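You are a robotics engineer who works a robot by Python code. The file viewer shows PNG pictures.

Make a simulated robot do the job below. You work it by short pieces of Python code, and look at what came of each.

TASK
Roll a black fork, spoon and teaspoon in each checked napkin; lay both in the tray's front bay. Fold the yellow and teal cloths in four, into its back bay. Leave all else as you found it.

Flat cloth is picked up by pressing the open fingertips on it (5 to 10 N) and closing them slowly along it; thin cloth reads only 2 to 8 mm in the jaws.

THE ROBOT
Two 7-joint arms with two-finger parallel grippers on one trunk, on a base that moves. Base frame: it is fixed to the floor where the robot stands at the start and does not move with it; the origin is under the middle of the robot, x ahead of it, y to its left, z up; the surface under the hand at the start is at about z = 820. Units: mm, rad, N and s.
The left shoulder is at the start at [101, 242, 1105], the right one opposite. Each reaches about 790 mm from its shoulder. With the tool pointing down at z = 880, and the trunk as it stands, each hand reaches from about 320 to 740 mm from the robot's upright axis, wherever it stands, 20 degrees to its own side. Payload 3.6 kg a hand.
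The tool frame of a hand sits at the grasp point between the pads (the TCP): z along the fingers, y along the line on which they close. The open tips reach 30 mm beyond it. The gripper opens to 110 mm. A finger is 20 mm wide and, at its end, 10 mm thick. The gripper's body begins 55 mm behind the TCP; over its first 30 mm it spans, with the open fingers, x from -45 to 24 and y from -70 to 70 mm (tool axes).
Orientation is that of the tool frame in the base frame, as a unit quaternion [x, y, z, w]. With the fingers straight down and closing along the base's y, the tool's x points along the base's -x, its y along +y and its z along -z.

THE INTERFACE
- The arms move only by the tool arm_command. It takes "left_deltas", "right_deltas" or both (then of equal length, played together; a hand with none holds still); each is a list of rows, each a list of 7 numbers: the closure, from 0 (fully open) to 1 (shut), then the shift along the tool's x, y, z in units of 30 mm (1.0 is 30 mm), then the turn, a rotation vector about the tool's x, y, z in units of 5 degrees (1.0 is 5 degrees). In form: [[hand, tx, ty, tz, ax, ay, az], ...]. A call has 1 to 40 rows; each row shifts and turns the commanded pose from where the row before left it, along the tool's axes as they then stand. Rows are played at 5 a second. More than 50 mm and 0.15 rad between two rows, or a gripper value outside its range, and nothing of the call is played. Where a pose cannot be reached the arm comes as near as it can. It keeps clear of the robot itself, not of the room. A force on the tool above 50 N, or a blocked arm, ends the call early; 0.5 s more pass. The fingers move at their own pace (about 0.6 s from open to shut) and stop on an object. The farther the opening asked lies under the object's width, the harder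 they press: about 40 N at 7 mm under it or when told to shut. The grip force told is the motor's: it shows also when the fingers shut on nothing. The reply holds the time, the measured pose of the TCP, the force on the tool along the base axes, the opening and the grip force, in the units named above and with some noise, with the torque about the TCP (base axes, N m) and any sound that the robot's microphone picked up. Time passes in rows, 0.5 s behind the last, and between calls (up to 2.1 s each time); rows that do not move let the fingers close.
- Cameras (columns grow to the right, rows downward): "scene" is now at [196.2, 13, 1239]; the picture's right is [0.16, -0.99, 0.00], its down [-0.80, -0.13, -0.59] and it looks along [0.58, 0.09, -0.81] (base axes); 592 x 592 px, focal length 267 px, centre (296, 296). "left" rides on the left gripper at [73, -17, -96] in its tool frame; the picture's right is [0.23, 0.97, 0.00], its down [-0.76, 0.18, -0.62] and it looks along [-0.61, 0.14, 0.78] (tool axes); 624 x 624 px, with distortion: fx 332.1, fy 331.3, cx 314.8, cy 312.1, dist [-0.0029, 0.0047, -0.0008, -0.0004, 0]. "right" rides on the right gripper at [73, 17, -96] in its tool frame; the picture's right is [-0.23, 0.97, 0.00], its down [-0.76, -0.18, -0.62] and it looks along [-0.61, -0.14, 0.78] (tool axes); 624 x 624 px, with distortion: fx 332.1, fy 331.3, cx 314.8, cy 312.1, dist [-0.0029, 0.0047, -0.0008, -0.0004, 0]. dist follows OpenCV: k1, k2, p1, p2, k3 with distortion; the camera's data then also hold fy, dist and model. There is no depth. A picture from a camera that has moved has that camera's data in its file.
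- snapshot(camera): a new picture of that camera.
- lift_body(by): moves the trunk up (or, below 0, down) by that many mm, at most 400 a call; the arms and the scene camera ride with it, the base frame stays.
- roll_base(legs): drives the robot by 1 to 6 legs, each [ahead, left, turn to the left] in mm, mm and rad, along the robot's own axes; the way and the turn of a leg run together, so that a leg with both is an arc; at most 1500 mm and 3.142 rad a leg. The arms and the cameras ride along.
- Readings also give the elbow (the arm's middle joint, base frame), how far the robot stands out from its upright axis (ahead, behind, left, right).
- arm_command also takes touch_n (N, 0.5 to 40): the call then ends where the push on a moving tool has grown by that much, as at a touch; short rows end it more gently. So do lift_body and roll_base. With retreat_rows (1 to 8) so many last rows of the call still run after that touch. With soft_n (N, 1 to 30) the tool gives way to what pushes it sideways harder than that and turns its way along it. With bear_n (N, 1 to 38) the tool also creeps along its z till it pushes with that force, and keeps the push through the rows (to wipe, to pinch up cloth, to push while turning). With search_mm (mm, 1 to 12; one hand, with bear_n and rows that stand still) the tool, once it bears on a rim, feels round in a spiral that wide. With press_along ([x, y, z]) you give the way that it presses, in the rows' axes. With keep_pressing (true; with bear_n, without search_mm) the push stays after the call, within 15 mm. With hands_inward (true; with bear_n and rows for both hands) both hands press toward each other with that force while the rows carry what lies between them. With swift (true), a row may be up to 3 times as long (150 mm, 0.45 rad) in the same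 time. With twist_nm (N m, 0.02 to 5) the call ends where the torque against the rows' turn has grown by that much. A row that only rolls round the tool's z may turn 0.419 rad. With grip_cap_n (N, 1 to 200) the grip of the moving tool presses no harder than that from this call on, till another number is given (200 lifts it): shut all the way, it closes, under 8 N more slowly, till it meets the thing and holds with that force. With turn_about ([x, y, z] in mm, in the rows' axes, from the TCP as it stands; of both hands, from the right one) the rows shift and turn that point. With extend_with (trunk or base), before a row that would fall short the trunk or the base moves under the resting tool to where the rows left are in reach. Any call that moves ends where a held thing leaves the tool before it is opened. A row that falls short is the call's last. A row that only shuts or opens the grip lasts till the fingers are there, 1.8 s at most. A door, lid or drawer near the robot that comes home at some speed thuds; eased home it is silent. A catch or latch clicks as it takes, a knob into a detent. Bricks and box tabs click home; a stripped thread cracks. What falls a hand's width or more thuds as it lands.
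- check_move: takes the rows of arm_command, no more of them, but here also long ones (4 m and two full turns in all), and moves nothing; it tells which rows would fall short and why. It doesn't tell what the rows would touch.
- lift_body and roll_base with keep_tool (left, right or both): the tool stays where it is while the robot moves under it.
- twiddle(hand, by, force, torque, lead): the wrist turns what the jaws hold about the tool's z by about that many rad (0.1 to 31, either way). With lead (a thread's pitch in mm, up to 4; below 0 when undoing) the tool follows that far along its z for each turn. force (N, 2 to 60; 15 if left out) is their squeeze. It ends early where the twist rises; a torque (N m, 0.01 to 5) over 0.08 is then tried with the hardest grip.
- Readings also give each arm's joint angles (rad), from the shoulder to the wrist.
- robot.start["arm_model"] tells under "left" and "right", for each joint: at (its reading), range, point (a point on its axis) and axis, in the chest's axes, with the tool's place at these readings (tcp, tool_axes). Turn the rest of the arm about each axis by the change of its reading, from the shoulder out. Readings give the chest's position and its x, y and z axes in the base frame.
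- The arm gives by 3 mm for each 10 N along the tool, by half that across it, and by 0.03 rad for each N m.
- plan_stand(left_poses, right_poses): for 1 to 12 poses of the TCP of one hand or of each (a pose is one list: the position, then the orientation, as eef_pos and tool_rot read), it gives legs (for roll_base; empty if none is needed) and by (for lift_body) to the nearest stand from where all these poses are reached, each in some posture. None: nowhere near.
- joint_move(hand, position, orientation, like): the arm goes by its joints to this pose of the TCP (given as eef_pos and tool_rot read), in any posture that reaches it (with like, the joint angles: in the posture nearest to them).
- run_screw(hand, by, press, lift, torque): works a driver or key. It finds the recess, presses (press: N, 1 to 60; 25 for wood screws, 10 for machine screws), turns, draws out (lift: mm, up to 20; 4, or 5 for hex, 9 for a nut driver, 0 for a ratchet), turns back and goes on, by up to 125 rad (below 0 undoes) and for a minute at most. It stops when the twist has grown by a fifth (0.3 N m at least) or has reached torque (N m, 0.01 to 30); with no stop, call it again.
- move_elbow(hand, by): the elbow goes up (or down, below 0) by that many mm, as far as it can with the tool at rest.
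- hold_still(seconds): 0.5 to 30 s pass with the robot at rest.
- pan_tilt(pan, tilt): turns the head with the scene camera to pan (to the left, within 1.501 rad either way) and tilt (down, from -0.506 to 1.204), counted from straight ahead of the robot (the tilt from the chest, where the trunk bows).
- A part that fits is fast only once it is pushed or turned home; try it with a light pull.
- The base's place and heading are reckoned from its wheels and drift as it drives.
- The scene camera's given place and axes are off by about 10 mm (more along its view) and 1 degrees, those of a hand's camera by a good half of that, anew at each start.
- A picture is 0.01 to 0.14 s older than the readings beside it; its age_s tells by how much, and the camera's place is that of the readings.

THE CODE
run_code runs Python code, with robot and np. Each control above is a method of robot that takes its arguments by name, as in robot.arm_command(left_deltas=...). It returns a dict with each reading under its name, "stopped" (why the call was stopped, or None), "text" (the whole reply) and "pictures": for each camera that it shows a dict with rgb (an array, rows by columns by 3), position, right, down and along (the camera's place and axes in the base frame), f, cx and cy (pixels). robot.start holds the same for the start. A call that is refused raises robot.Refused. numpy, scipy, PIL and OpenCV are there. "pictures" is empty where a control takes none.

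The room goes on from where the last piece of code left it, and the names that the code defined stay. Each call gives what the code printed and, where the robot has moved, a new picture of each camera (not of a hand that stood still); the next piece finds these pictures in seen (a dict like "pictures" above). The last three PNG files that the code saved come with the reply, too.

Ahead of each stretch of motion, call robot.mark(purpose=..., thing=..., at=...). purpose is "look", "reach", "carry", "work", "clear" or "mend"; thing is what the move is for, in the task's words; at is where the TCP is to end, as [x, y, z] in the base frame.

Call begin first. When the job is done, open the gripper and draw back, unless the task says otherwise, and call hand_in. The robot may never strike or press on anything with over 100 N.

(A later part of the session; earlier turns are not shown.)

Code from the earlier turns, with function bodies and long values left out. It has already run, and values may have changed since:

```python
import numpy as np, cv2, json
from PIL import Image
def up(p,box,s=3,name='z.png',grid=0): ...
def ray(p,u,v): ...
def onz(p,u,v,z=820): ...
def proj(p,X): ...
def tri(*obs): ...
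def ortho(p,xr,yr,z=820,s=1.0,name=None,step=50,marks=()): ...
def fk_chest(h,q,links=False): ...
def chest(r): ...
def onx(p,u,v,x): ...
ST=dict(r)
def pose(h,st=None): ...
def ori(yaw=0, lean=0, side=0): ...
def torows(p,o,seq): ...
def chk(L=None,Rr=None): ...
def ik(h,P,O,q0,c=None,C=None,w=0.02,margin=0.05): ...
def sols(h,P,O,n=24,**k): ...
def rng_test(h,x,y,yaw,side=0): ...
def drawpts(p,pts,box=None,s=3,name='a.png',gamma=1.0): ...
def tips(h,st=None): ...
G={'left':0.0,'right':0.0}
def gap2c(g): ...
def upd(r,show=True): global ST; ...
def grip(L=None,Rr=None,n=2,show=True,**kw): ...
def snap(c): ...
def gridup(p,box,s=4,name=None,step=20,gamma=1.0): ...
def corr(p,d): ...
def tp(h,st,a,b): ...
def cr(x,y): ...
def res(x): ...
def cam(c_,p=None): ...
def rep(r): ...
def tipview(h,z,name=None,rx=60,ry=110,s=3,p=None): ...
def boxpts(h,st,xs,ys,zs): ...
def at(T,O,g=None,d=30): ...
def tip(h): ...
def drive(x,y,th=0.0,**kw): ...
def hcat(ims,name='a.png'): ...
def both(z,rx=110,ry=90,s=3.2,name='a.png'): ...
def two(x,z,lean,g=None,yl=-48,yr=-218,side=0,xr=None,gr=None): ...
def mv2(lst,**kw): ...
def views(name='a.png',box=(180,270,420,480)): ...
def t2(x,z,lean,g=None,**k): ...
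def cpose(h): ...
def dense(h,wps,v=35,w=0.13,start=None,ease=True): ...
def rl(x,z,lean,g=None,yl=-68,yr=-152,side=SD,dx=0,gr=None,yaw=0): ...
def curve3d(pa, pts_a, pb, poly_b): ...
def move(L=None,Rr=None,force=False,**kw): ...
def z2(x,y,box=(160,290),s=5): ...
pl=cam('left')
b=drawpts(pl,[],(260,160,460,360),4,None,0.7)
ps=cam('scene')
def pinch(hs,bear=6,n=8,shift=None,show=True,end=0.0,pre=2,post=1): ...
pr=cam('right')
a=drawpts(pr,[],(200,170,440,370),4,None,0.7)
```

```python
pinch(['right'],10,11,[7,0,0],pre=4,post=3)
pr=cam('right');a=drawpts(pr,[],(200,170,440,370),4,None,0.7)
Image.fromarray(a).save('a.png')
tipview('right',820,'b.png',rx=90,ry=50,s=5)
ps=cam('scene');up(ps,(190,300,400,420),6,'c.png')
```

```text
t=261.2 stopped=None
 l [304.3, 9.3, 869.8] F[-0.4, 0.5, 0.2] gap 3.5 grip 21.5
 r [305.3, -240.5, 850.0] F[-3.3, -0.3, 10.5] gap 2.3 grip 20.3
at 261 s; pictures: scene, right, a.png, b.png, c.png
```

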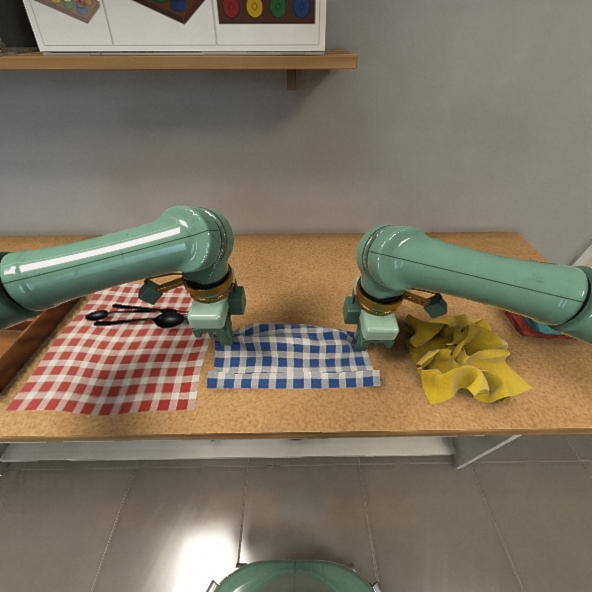

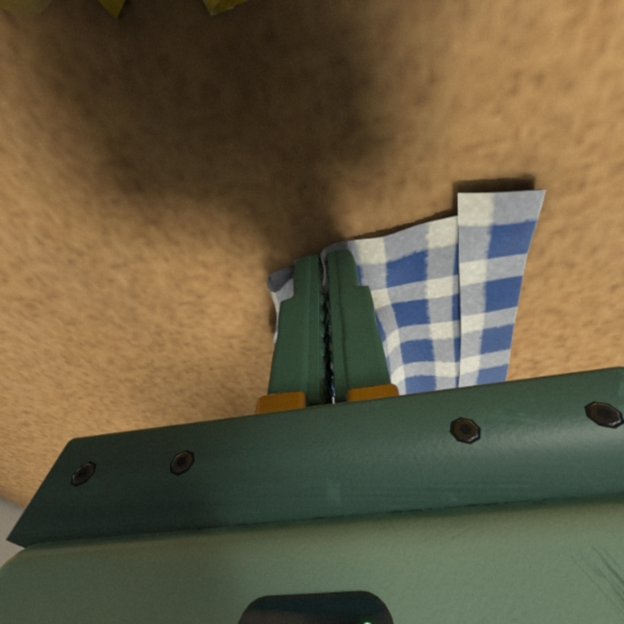

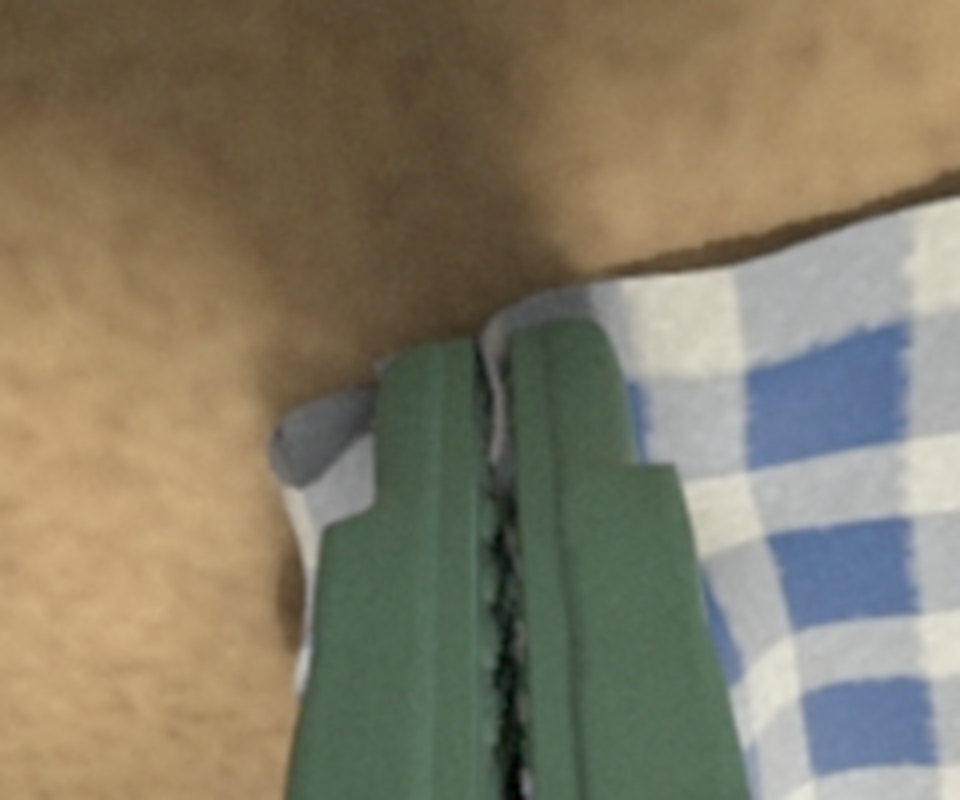

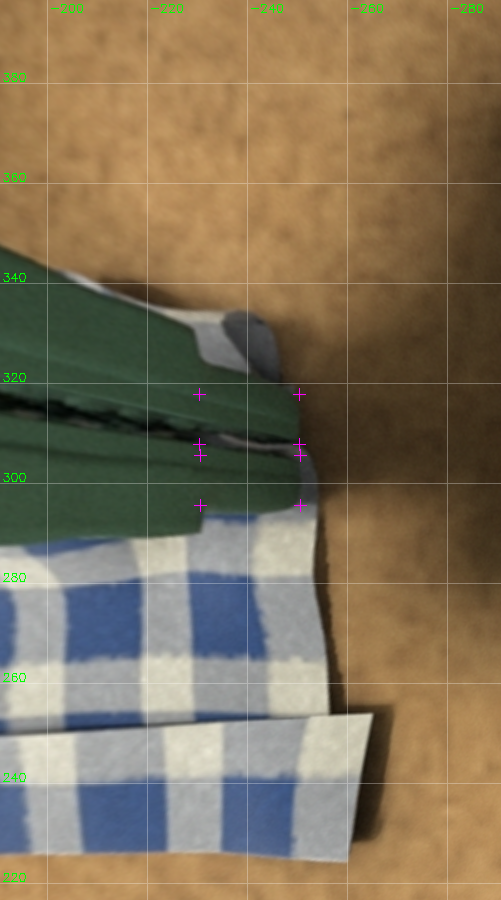

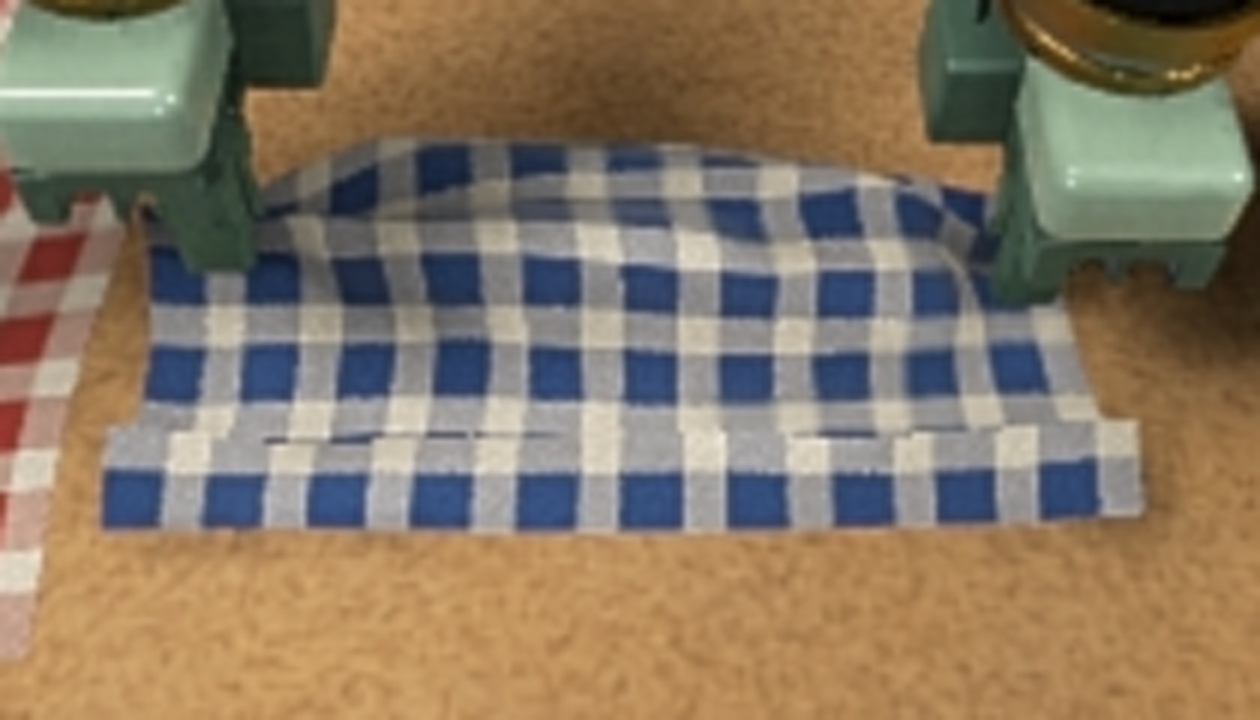

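```python
robot.mark(purpose='mend',thing='blue checked napkin',at=[316,-222,868])
move(Rr=[at([309,-237,832],ori(90,1)),at([315,-222,843],ori(90,0))],v=9,hold=1)
pr=cam('right');a=drawpts(pr,[],(200,150,440,350),4,None,0.7)
Image.fromarray(a).save('a.png')
tipview('right',820,'b.png',rx=90,ry=50,s=5)
ps=cam('scene');up(ps,(190,300,400,420),6,'c.png')
```

```text
t=262.4 stopped=None
 l [305.1, 9.0, 869.4] F[-0.1, 0.4, 0.4] gap 3.5 grip 21.4
 r [316.5, -222.3, 872.1] F[0.1, -0.6, -0.4] gap 2.3 grip 20.7
at 263 s; pictures: scene, right, a.png, b.png, c.png
```

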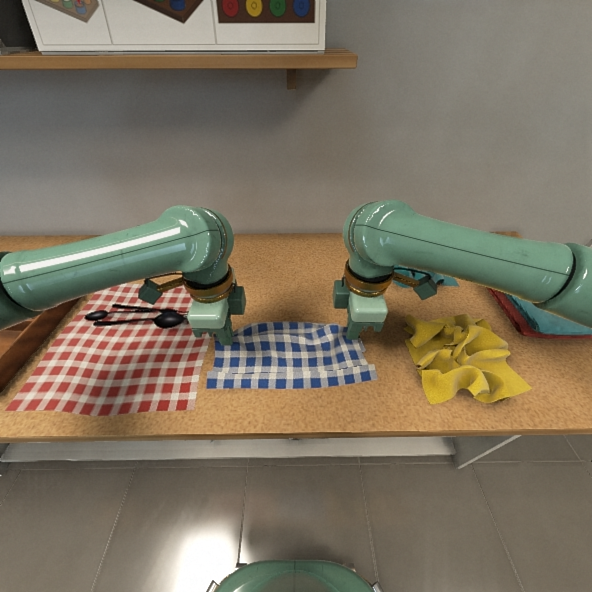

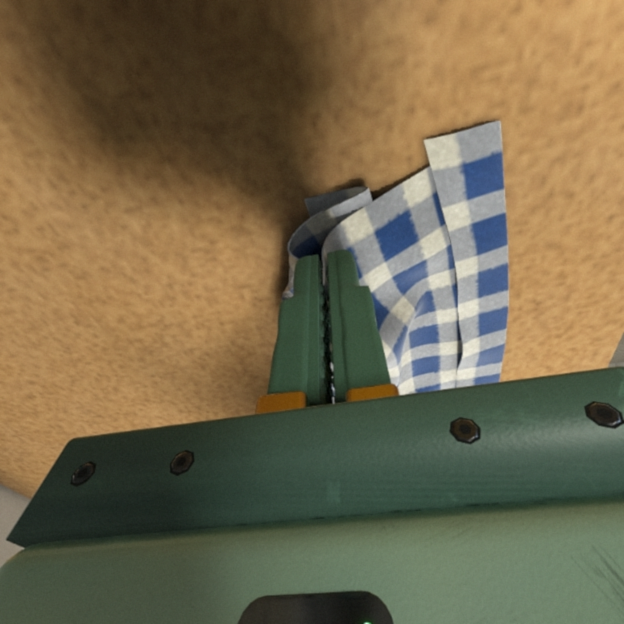

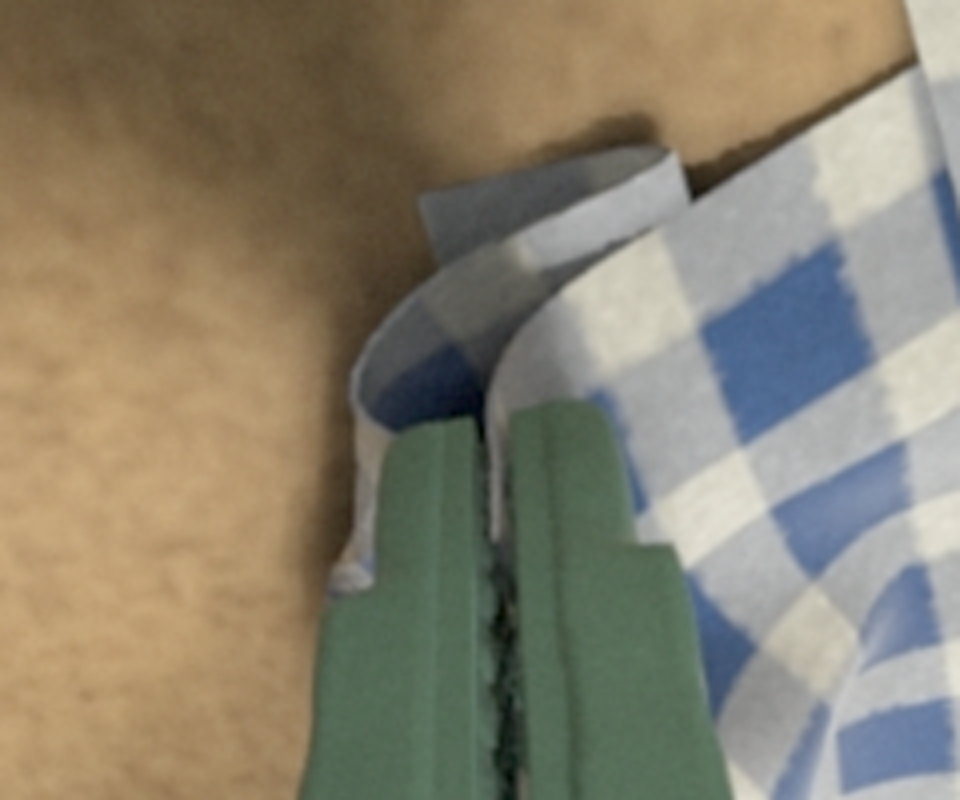

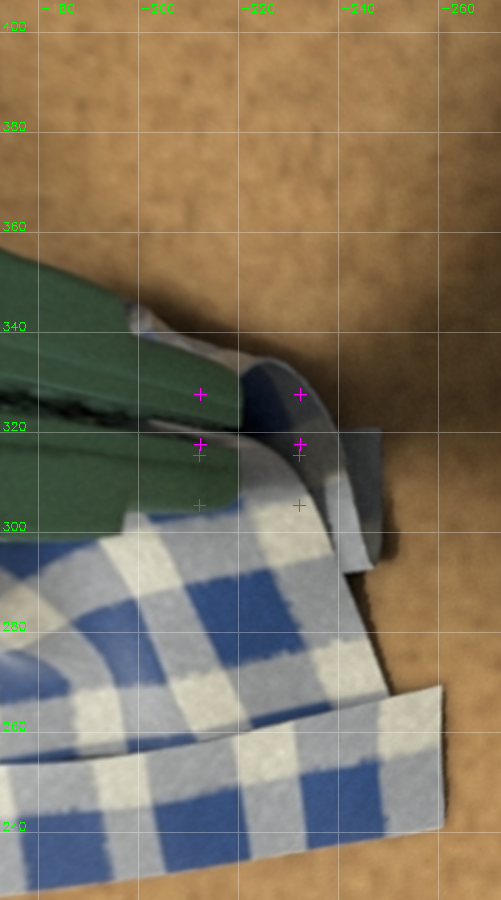

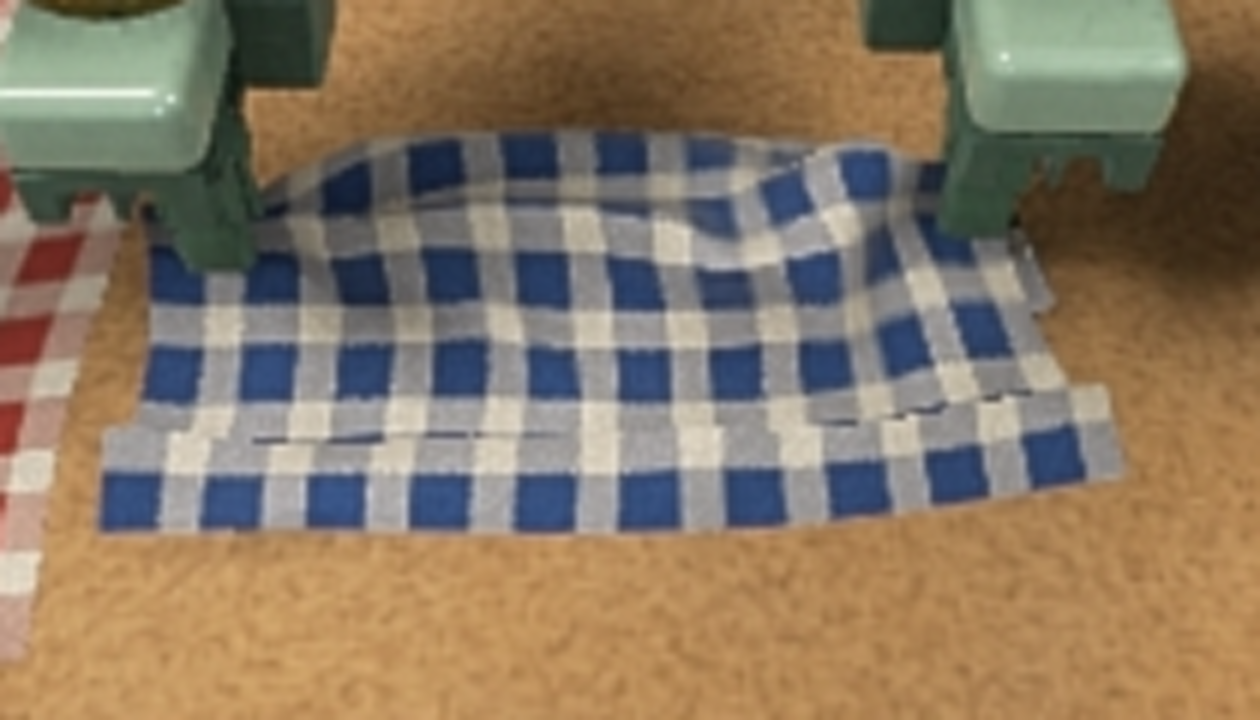

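```python
move(Rr=[at([316,-212,843],ori(90,0))],v=9,show=False)
grip(Rr=24,n=3,show=False)
move(Rr=[at([316,-222,856],ori(90,0),30),at([317,-242,852],ori(90,0),40)],v=14,hold=1)
pr=cam('right');a=drawpts(pr,[],(200,150,440,350),4,None,0.7)
Image.fromarray(a).save('a.png')
tipview('right',820,'b.png',rx=90,ry=50,s=5)
ps=cam('scene');up(ps,(190,300,400,420),6,'c.png')
```

```text
t=265.6 stopped=None
 l [305.1, 8.9, 869.4] F[0.0, 0.2, 0.6] gap 3.5 grip 21.4
 r [317.6, -242.9, 881.3] F[0.0, -0.1, -0.4] gap 40.3 grip 0.0
at 266 s; pictures: scene, right, a.png, b.png, c.png
```

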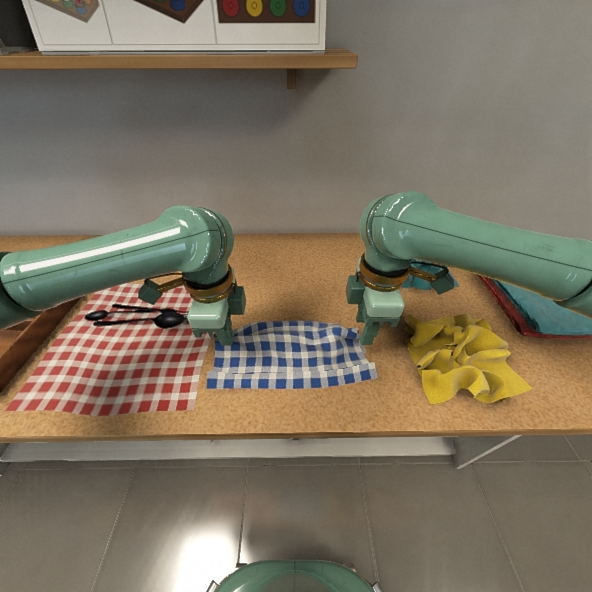

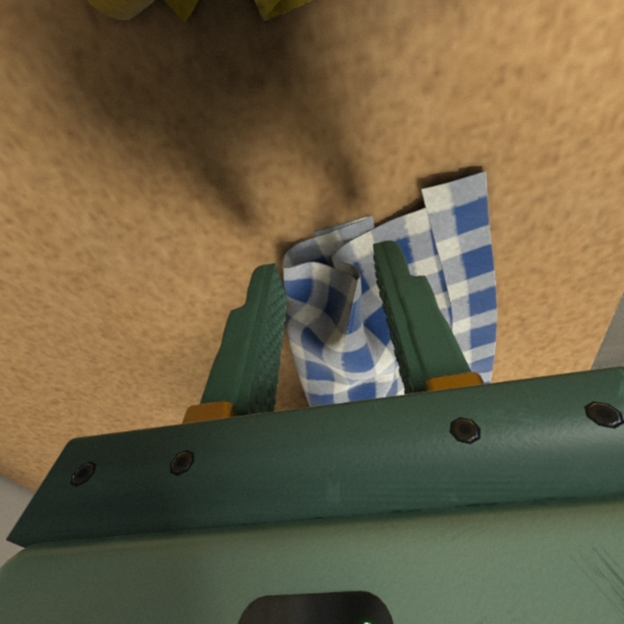

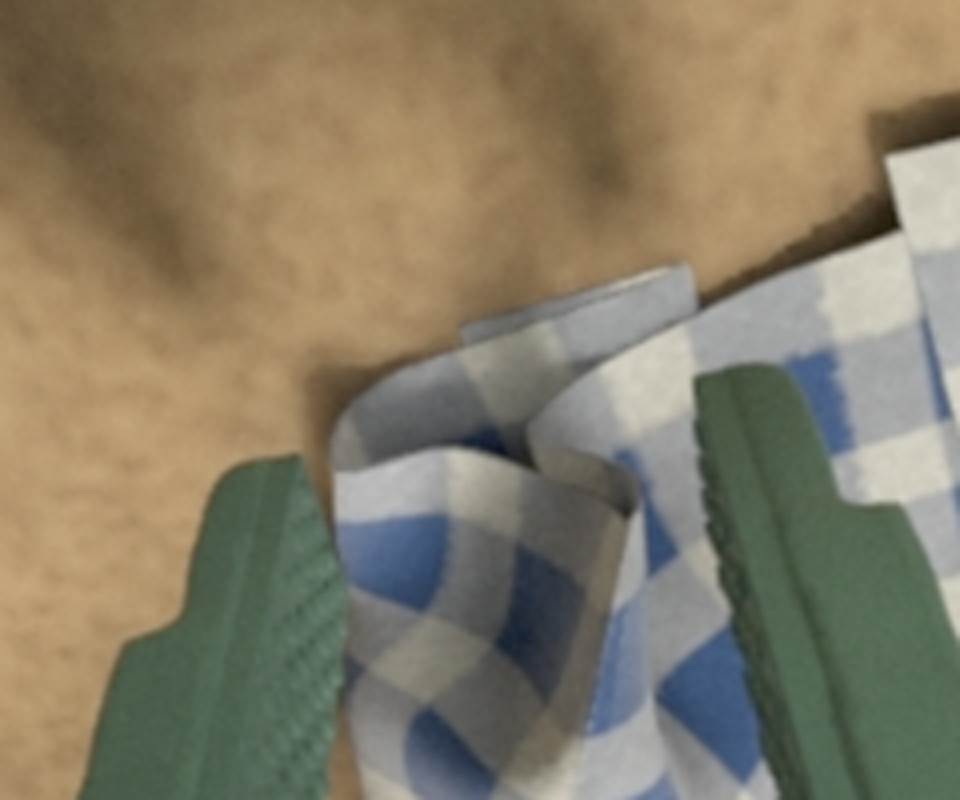

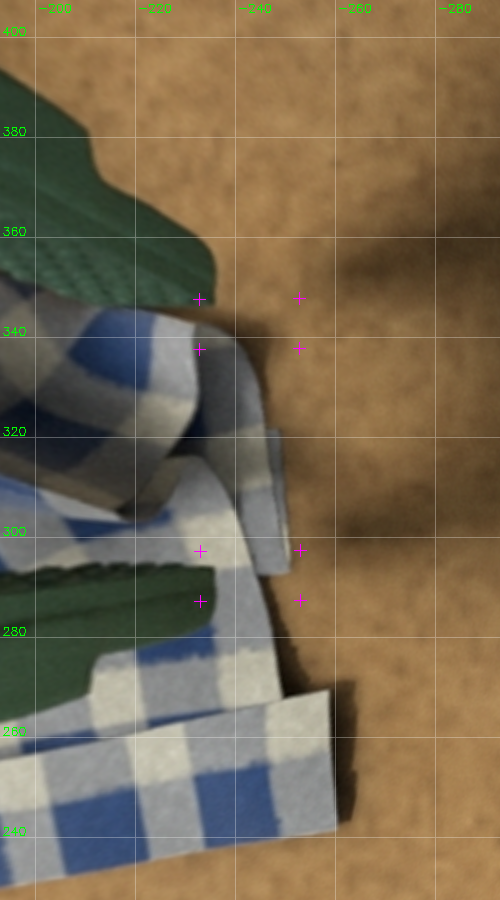

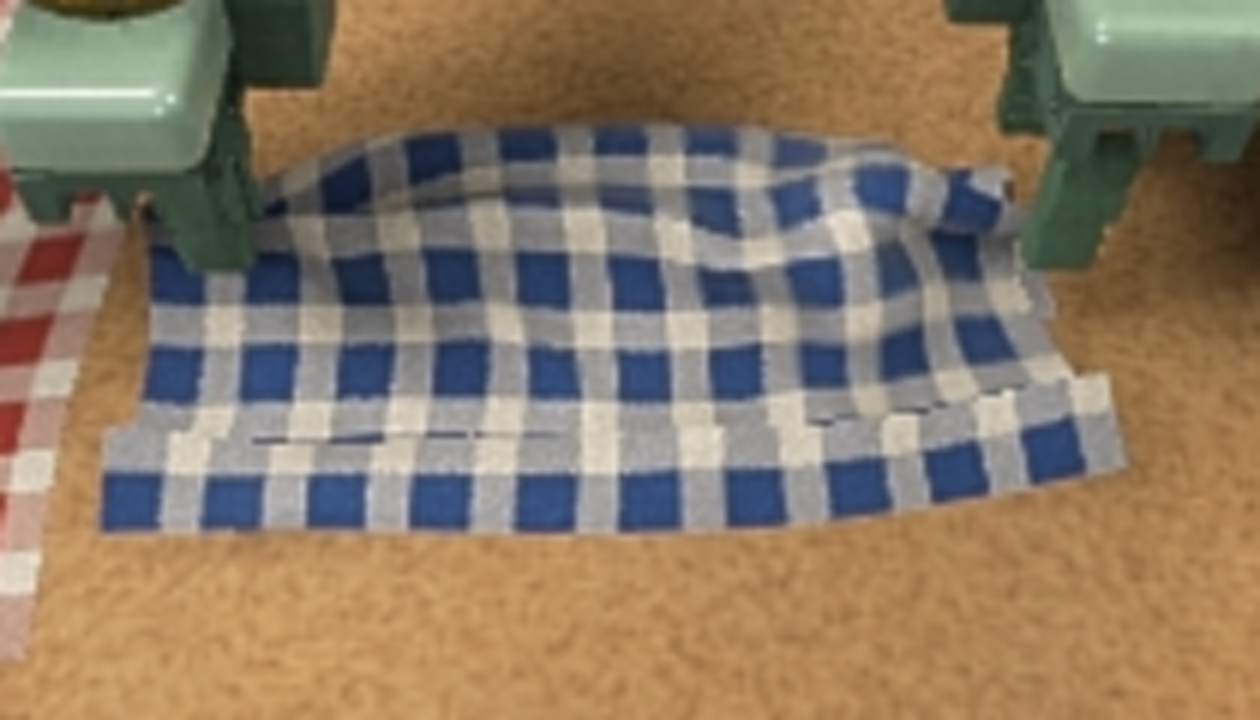

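```python
move(Rr=[at([317,-239,836],ori(90,0,3),40),at([317,-238.5,823.5],ori(90,0,3),40)],v=12,hold=1)
pr=cam('right');a0=drawpts(pr,[],(200,150,440,350),3,None,0.7)
pinch(['right'],9,10,None,pre=3,post=3)
pr=cam('right');a=drawpts(pr,[],(200,150,440,350),3,None,0.7)
hcat([a0,a],'a.png')
tipview('right',820,'b.png',rx=90,ry=50,s=5)
ps=cam('scene');up(ps,(190,300,400,420),6,'c.png')
```

```text
t=266.7 stopped=None
 l [305.1, 8.9, 869.4] F[-0.1, 0.1, 0.5] gap 3.5 grip 20.9
 r [316.8, -240.4, 853.8] F[0.1, -0.2, -0.1] gap 40.3 grip 0.0
t=271.3 stopped=stopped in row 12 (right hand): the held thing left the tool; the commanded pose is now the measured one
 l [305.0, 8.9, 869.6] F[-0.2, 0.4, 0.2] gap 3.5 grip 20.6
 r [317.0, -238.8, 850.5] F[0.9, -0.3, 1.9] gap 3.5 grip 0.8
at 271 s; pictures: scene, right, a.png, b.png, c.png
```

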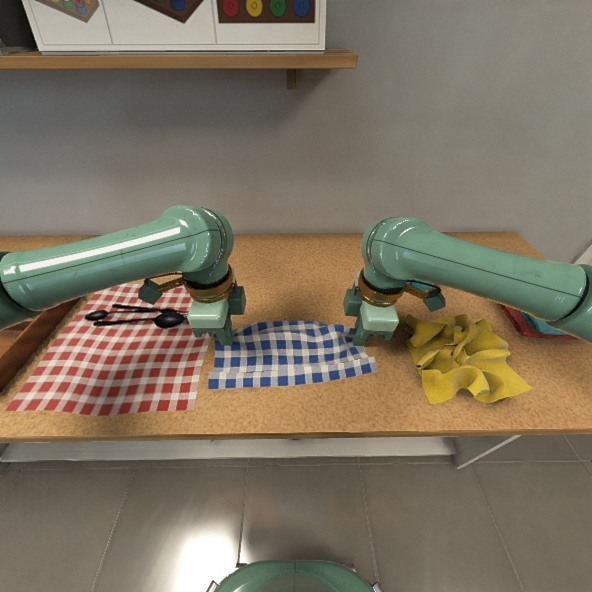

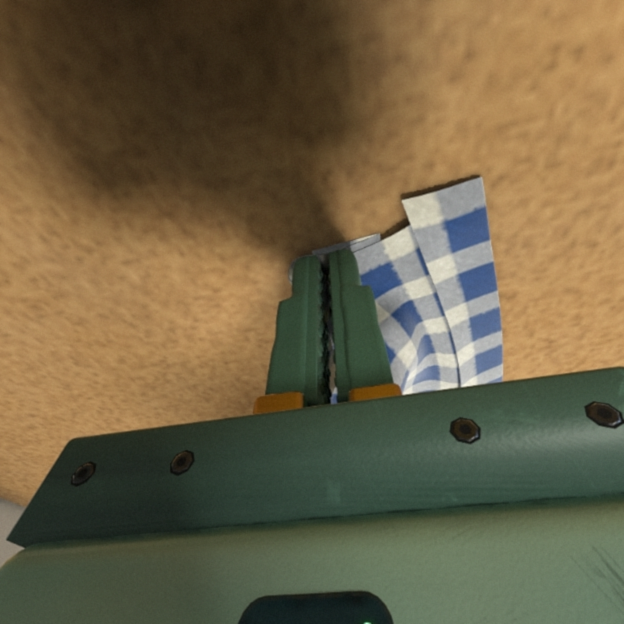

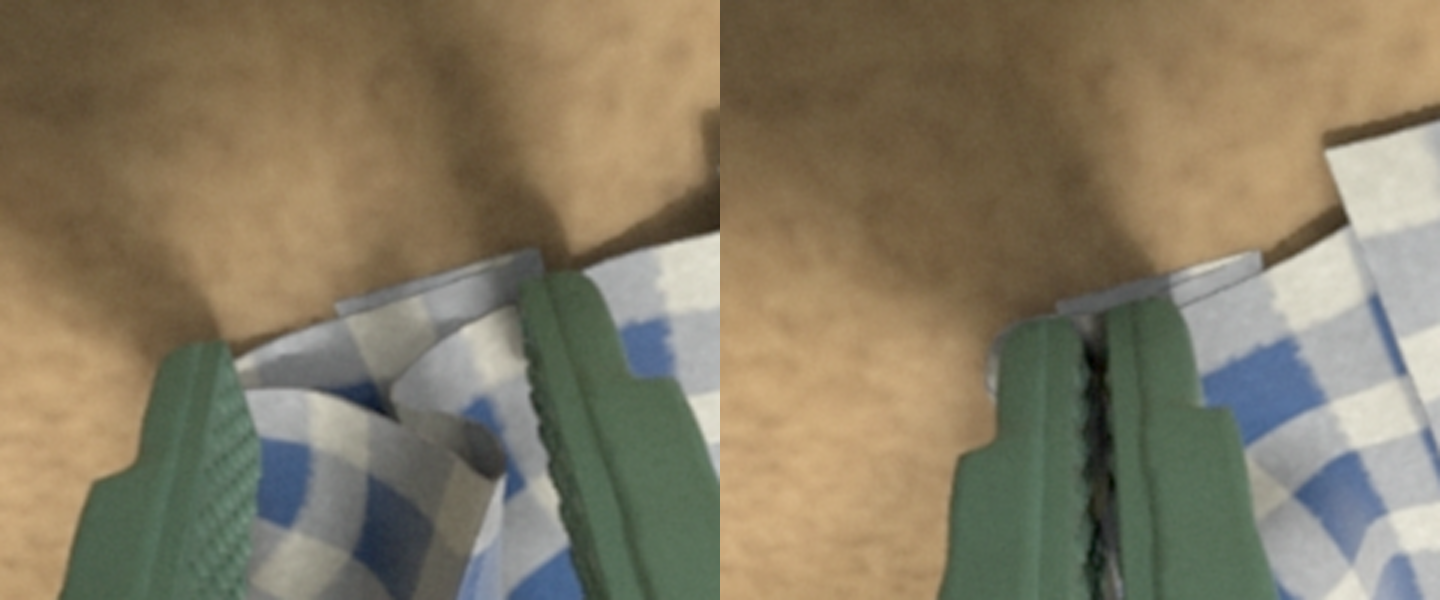

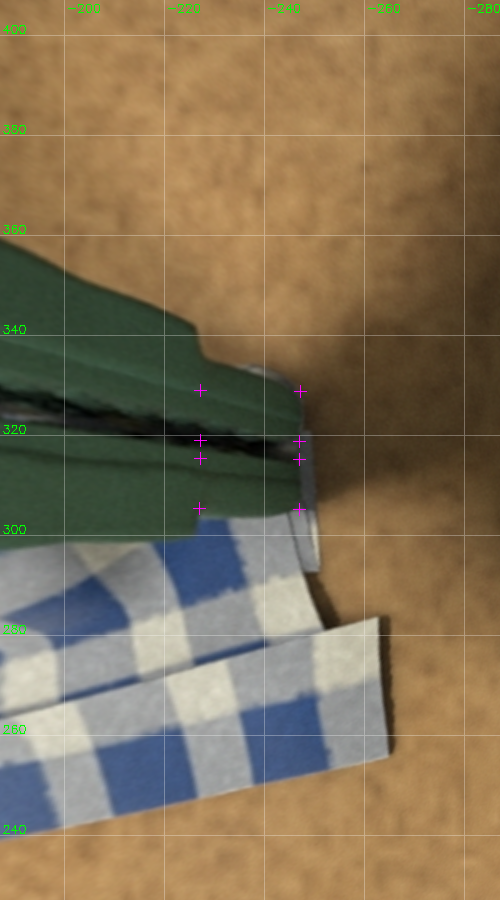

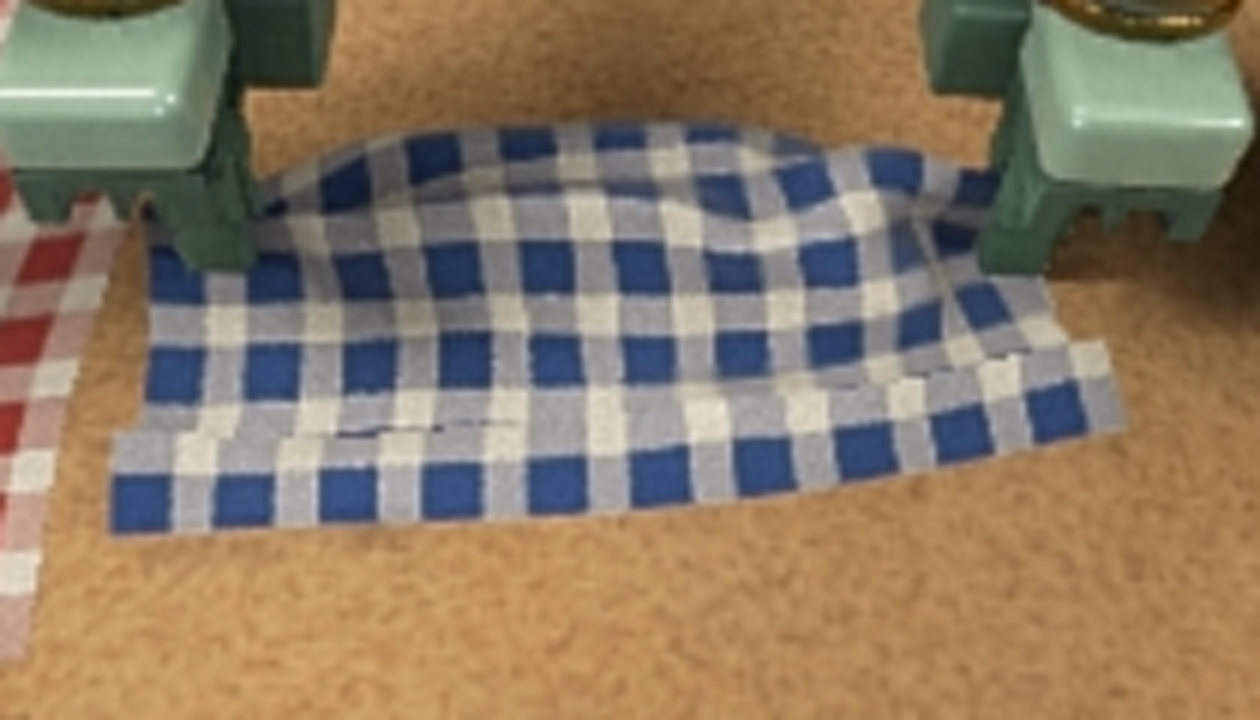

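```python
robot.mark(purpose='mend',thing='blue checked napkin',at=[250,-114,900])
L=[at([305,9,850],ori(-90,0),30),at([290,9,885],ori(-70,0),40),at([235,10,872],ori(0,0),44)]
Rr=[at([317,-240,850],ori(90,0),30),at([305,-240,885],ori(70,0),40),at([264,-237,872],ori(7,0),44)]
t=move(L,Rr,dry=True)
print(ST['left_joint angles'],ST['right_joint angles'])
print({k:v for k,v in ST.items() if 'allow' in k})
```

```text
16 rows: every row is in reach
[1.534, 0.567, -1.395, 1.831, 2.051, -2.039, 0.351] [1.494, 0.585, -1.396, 1.784, 1.967, -1.915, 0.222]
{"left joints allow a turn about the tool's z of": [3.665, -3.316], "right joints allow a turn about the tool's z of": [2.967, -3.665]}
at 271 s; pictures: scene
```

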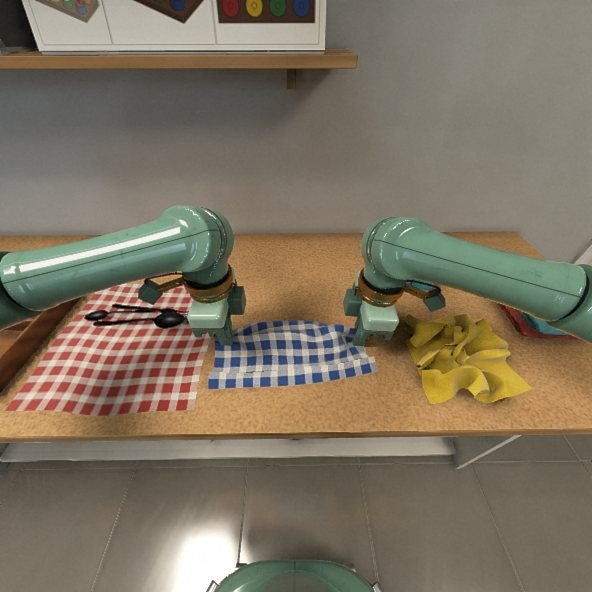

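```python
grip(26,26,n=3,show=False)
move(L,Rr,v=26,w=0.13,hold=1)
ps=cam('scene');up(ps,(190,280,400,440),6,'c.png')
both(821,rx=110,ry=70,s=4,name='b.png')
```

```text
t=275.7 stopped=None
 l [234.8, 10.7, 901.9] F[0.0, 0.6, 0.8] gap 44.4 grip 0.1
 r [263.9, -237.9, 901.2] F[0.1, -0.3, -0.2] gap 44.4 grip 0.1
at 276 s; pictures: scene, right, left, c.png, b.png
```

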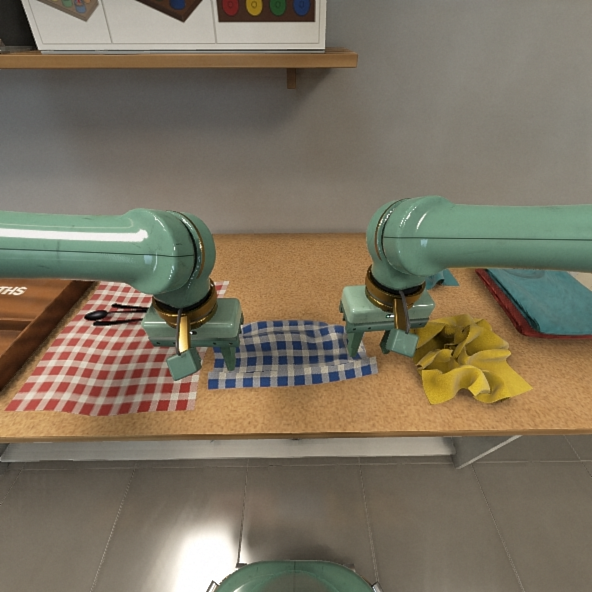

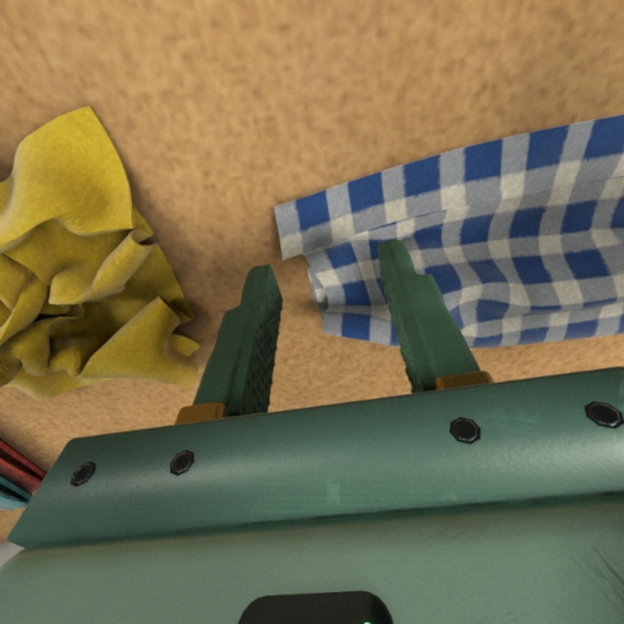

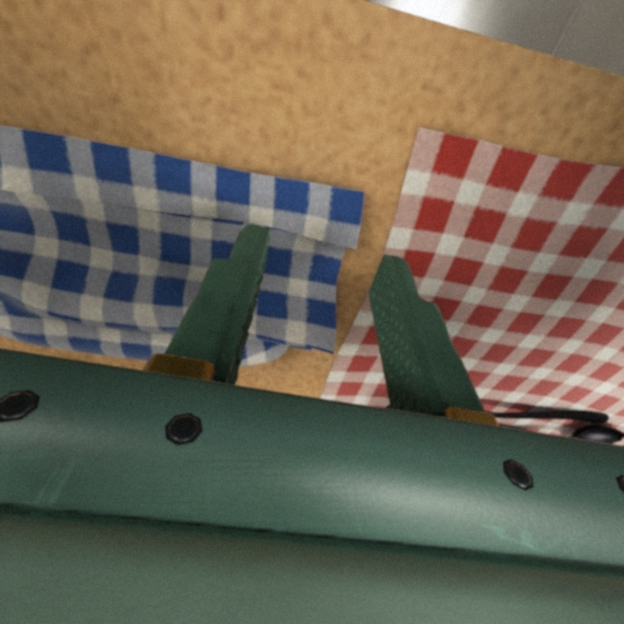

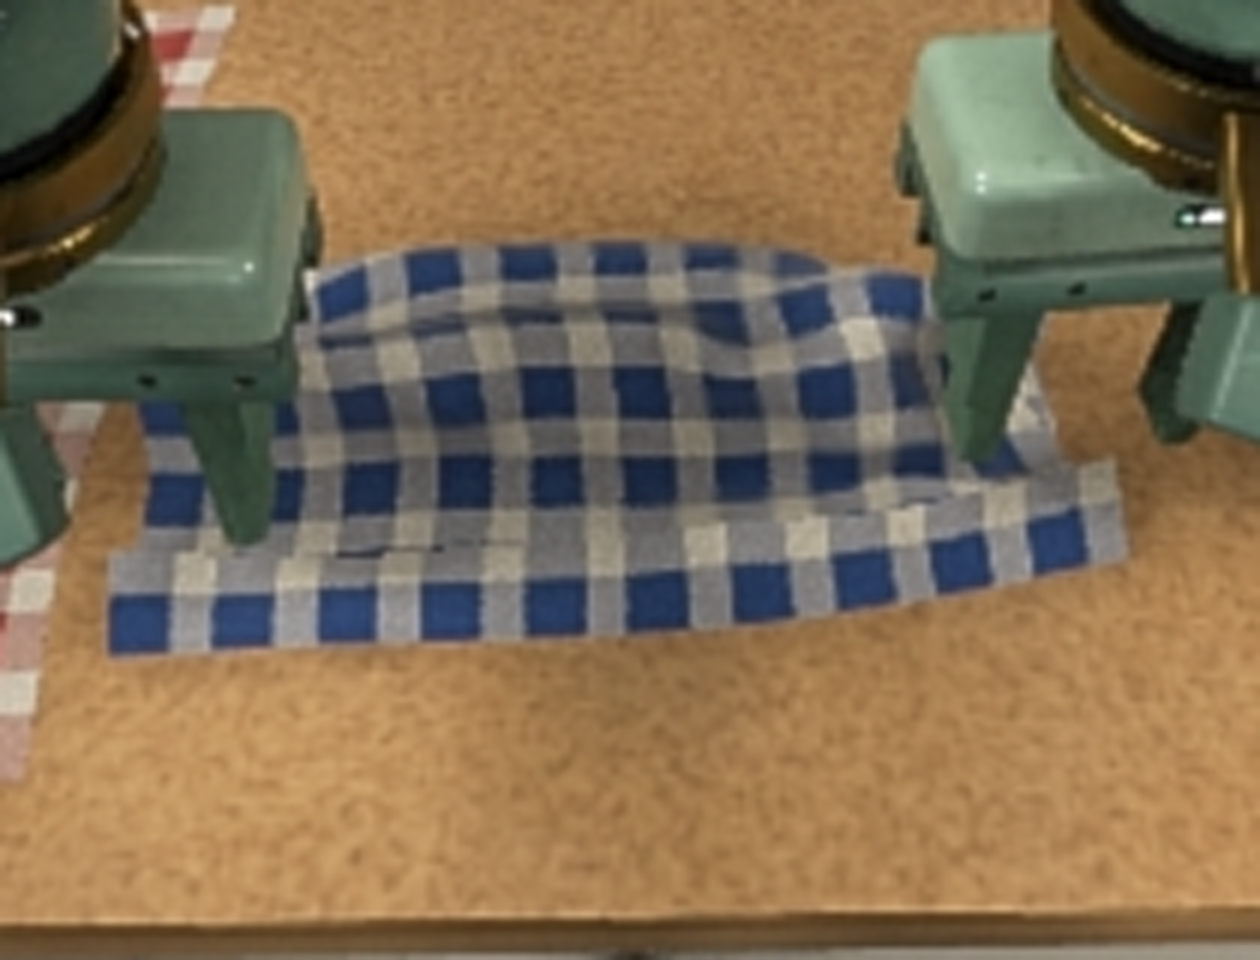

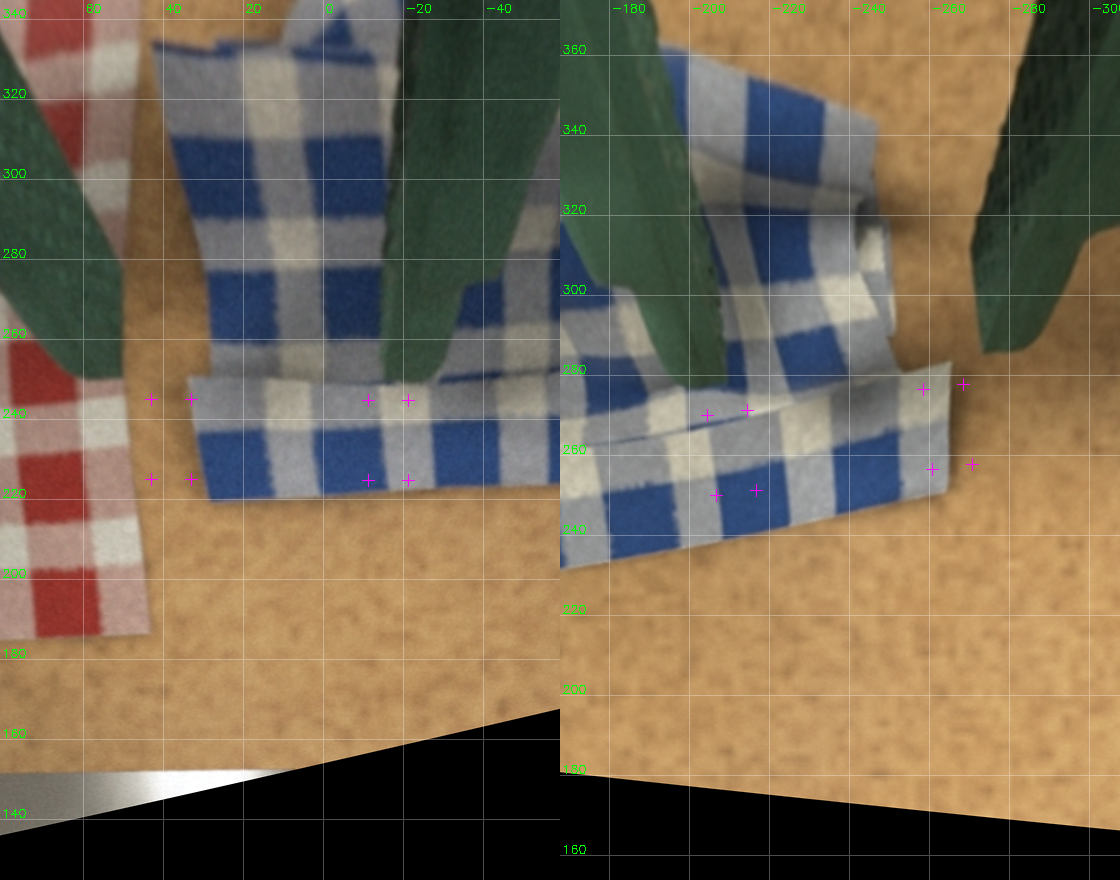

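```python
robot.mark(purpose='reach',thing='blue checked napkin',at=[252,-116,852])
move([at([241,3,845],ori(0,0),42),at([241,3,823.5],ori(0,0),42)],[at([266,-236,845],ori(11,0),42),at([266,-236,823.5],ori(11,0),42)],v=18,hold=1)
robot.mark(purpose='work',thing='blue checked napkin',at=[252,-116,850])
pinch(['left','right'],7,9,None,pre=2,post=3)
ps=cam('scene');up(ps,(190,280,400,440),6,'c.png')
both(821,rx=110,ry=70,s=4,name='b.png')
```

```text
t=277.0 stopped=None
 l [240.5, 2.6, 853.9] F[-0.1, 0.6, 0.7] gap 41.5 grip 0.1
 r [266.4, -235.8, 853.0] F[0.0, -0.4, -0.3] gap 41.5 grip 0.1
t=281.1 stopped=None
 l [240.6, 1.4, 850.2] F[1.2, -1.0, 9.4] gap 2.3 grip 21.1
 r [266.1, -235.1, 849.8] F[-0.2, 1.4, 4.6] gap 0.0 grip 24.5
at 282 s; pictures: scene, right, left, c.png, b.png
```

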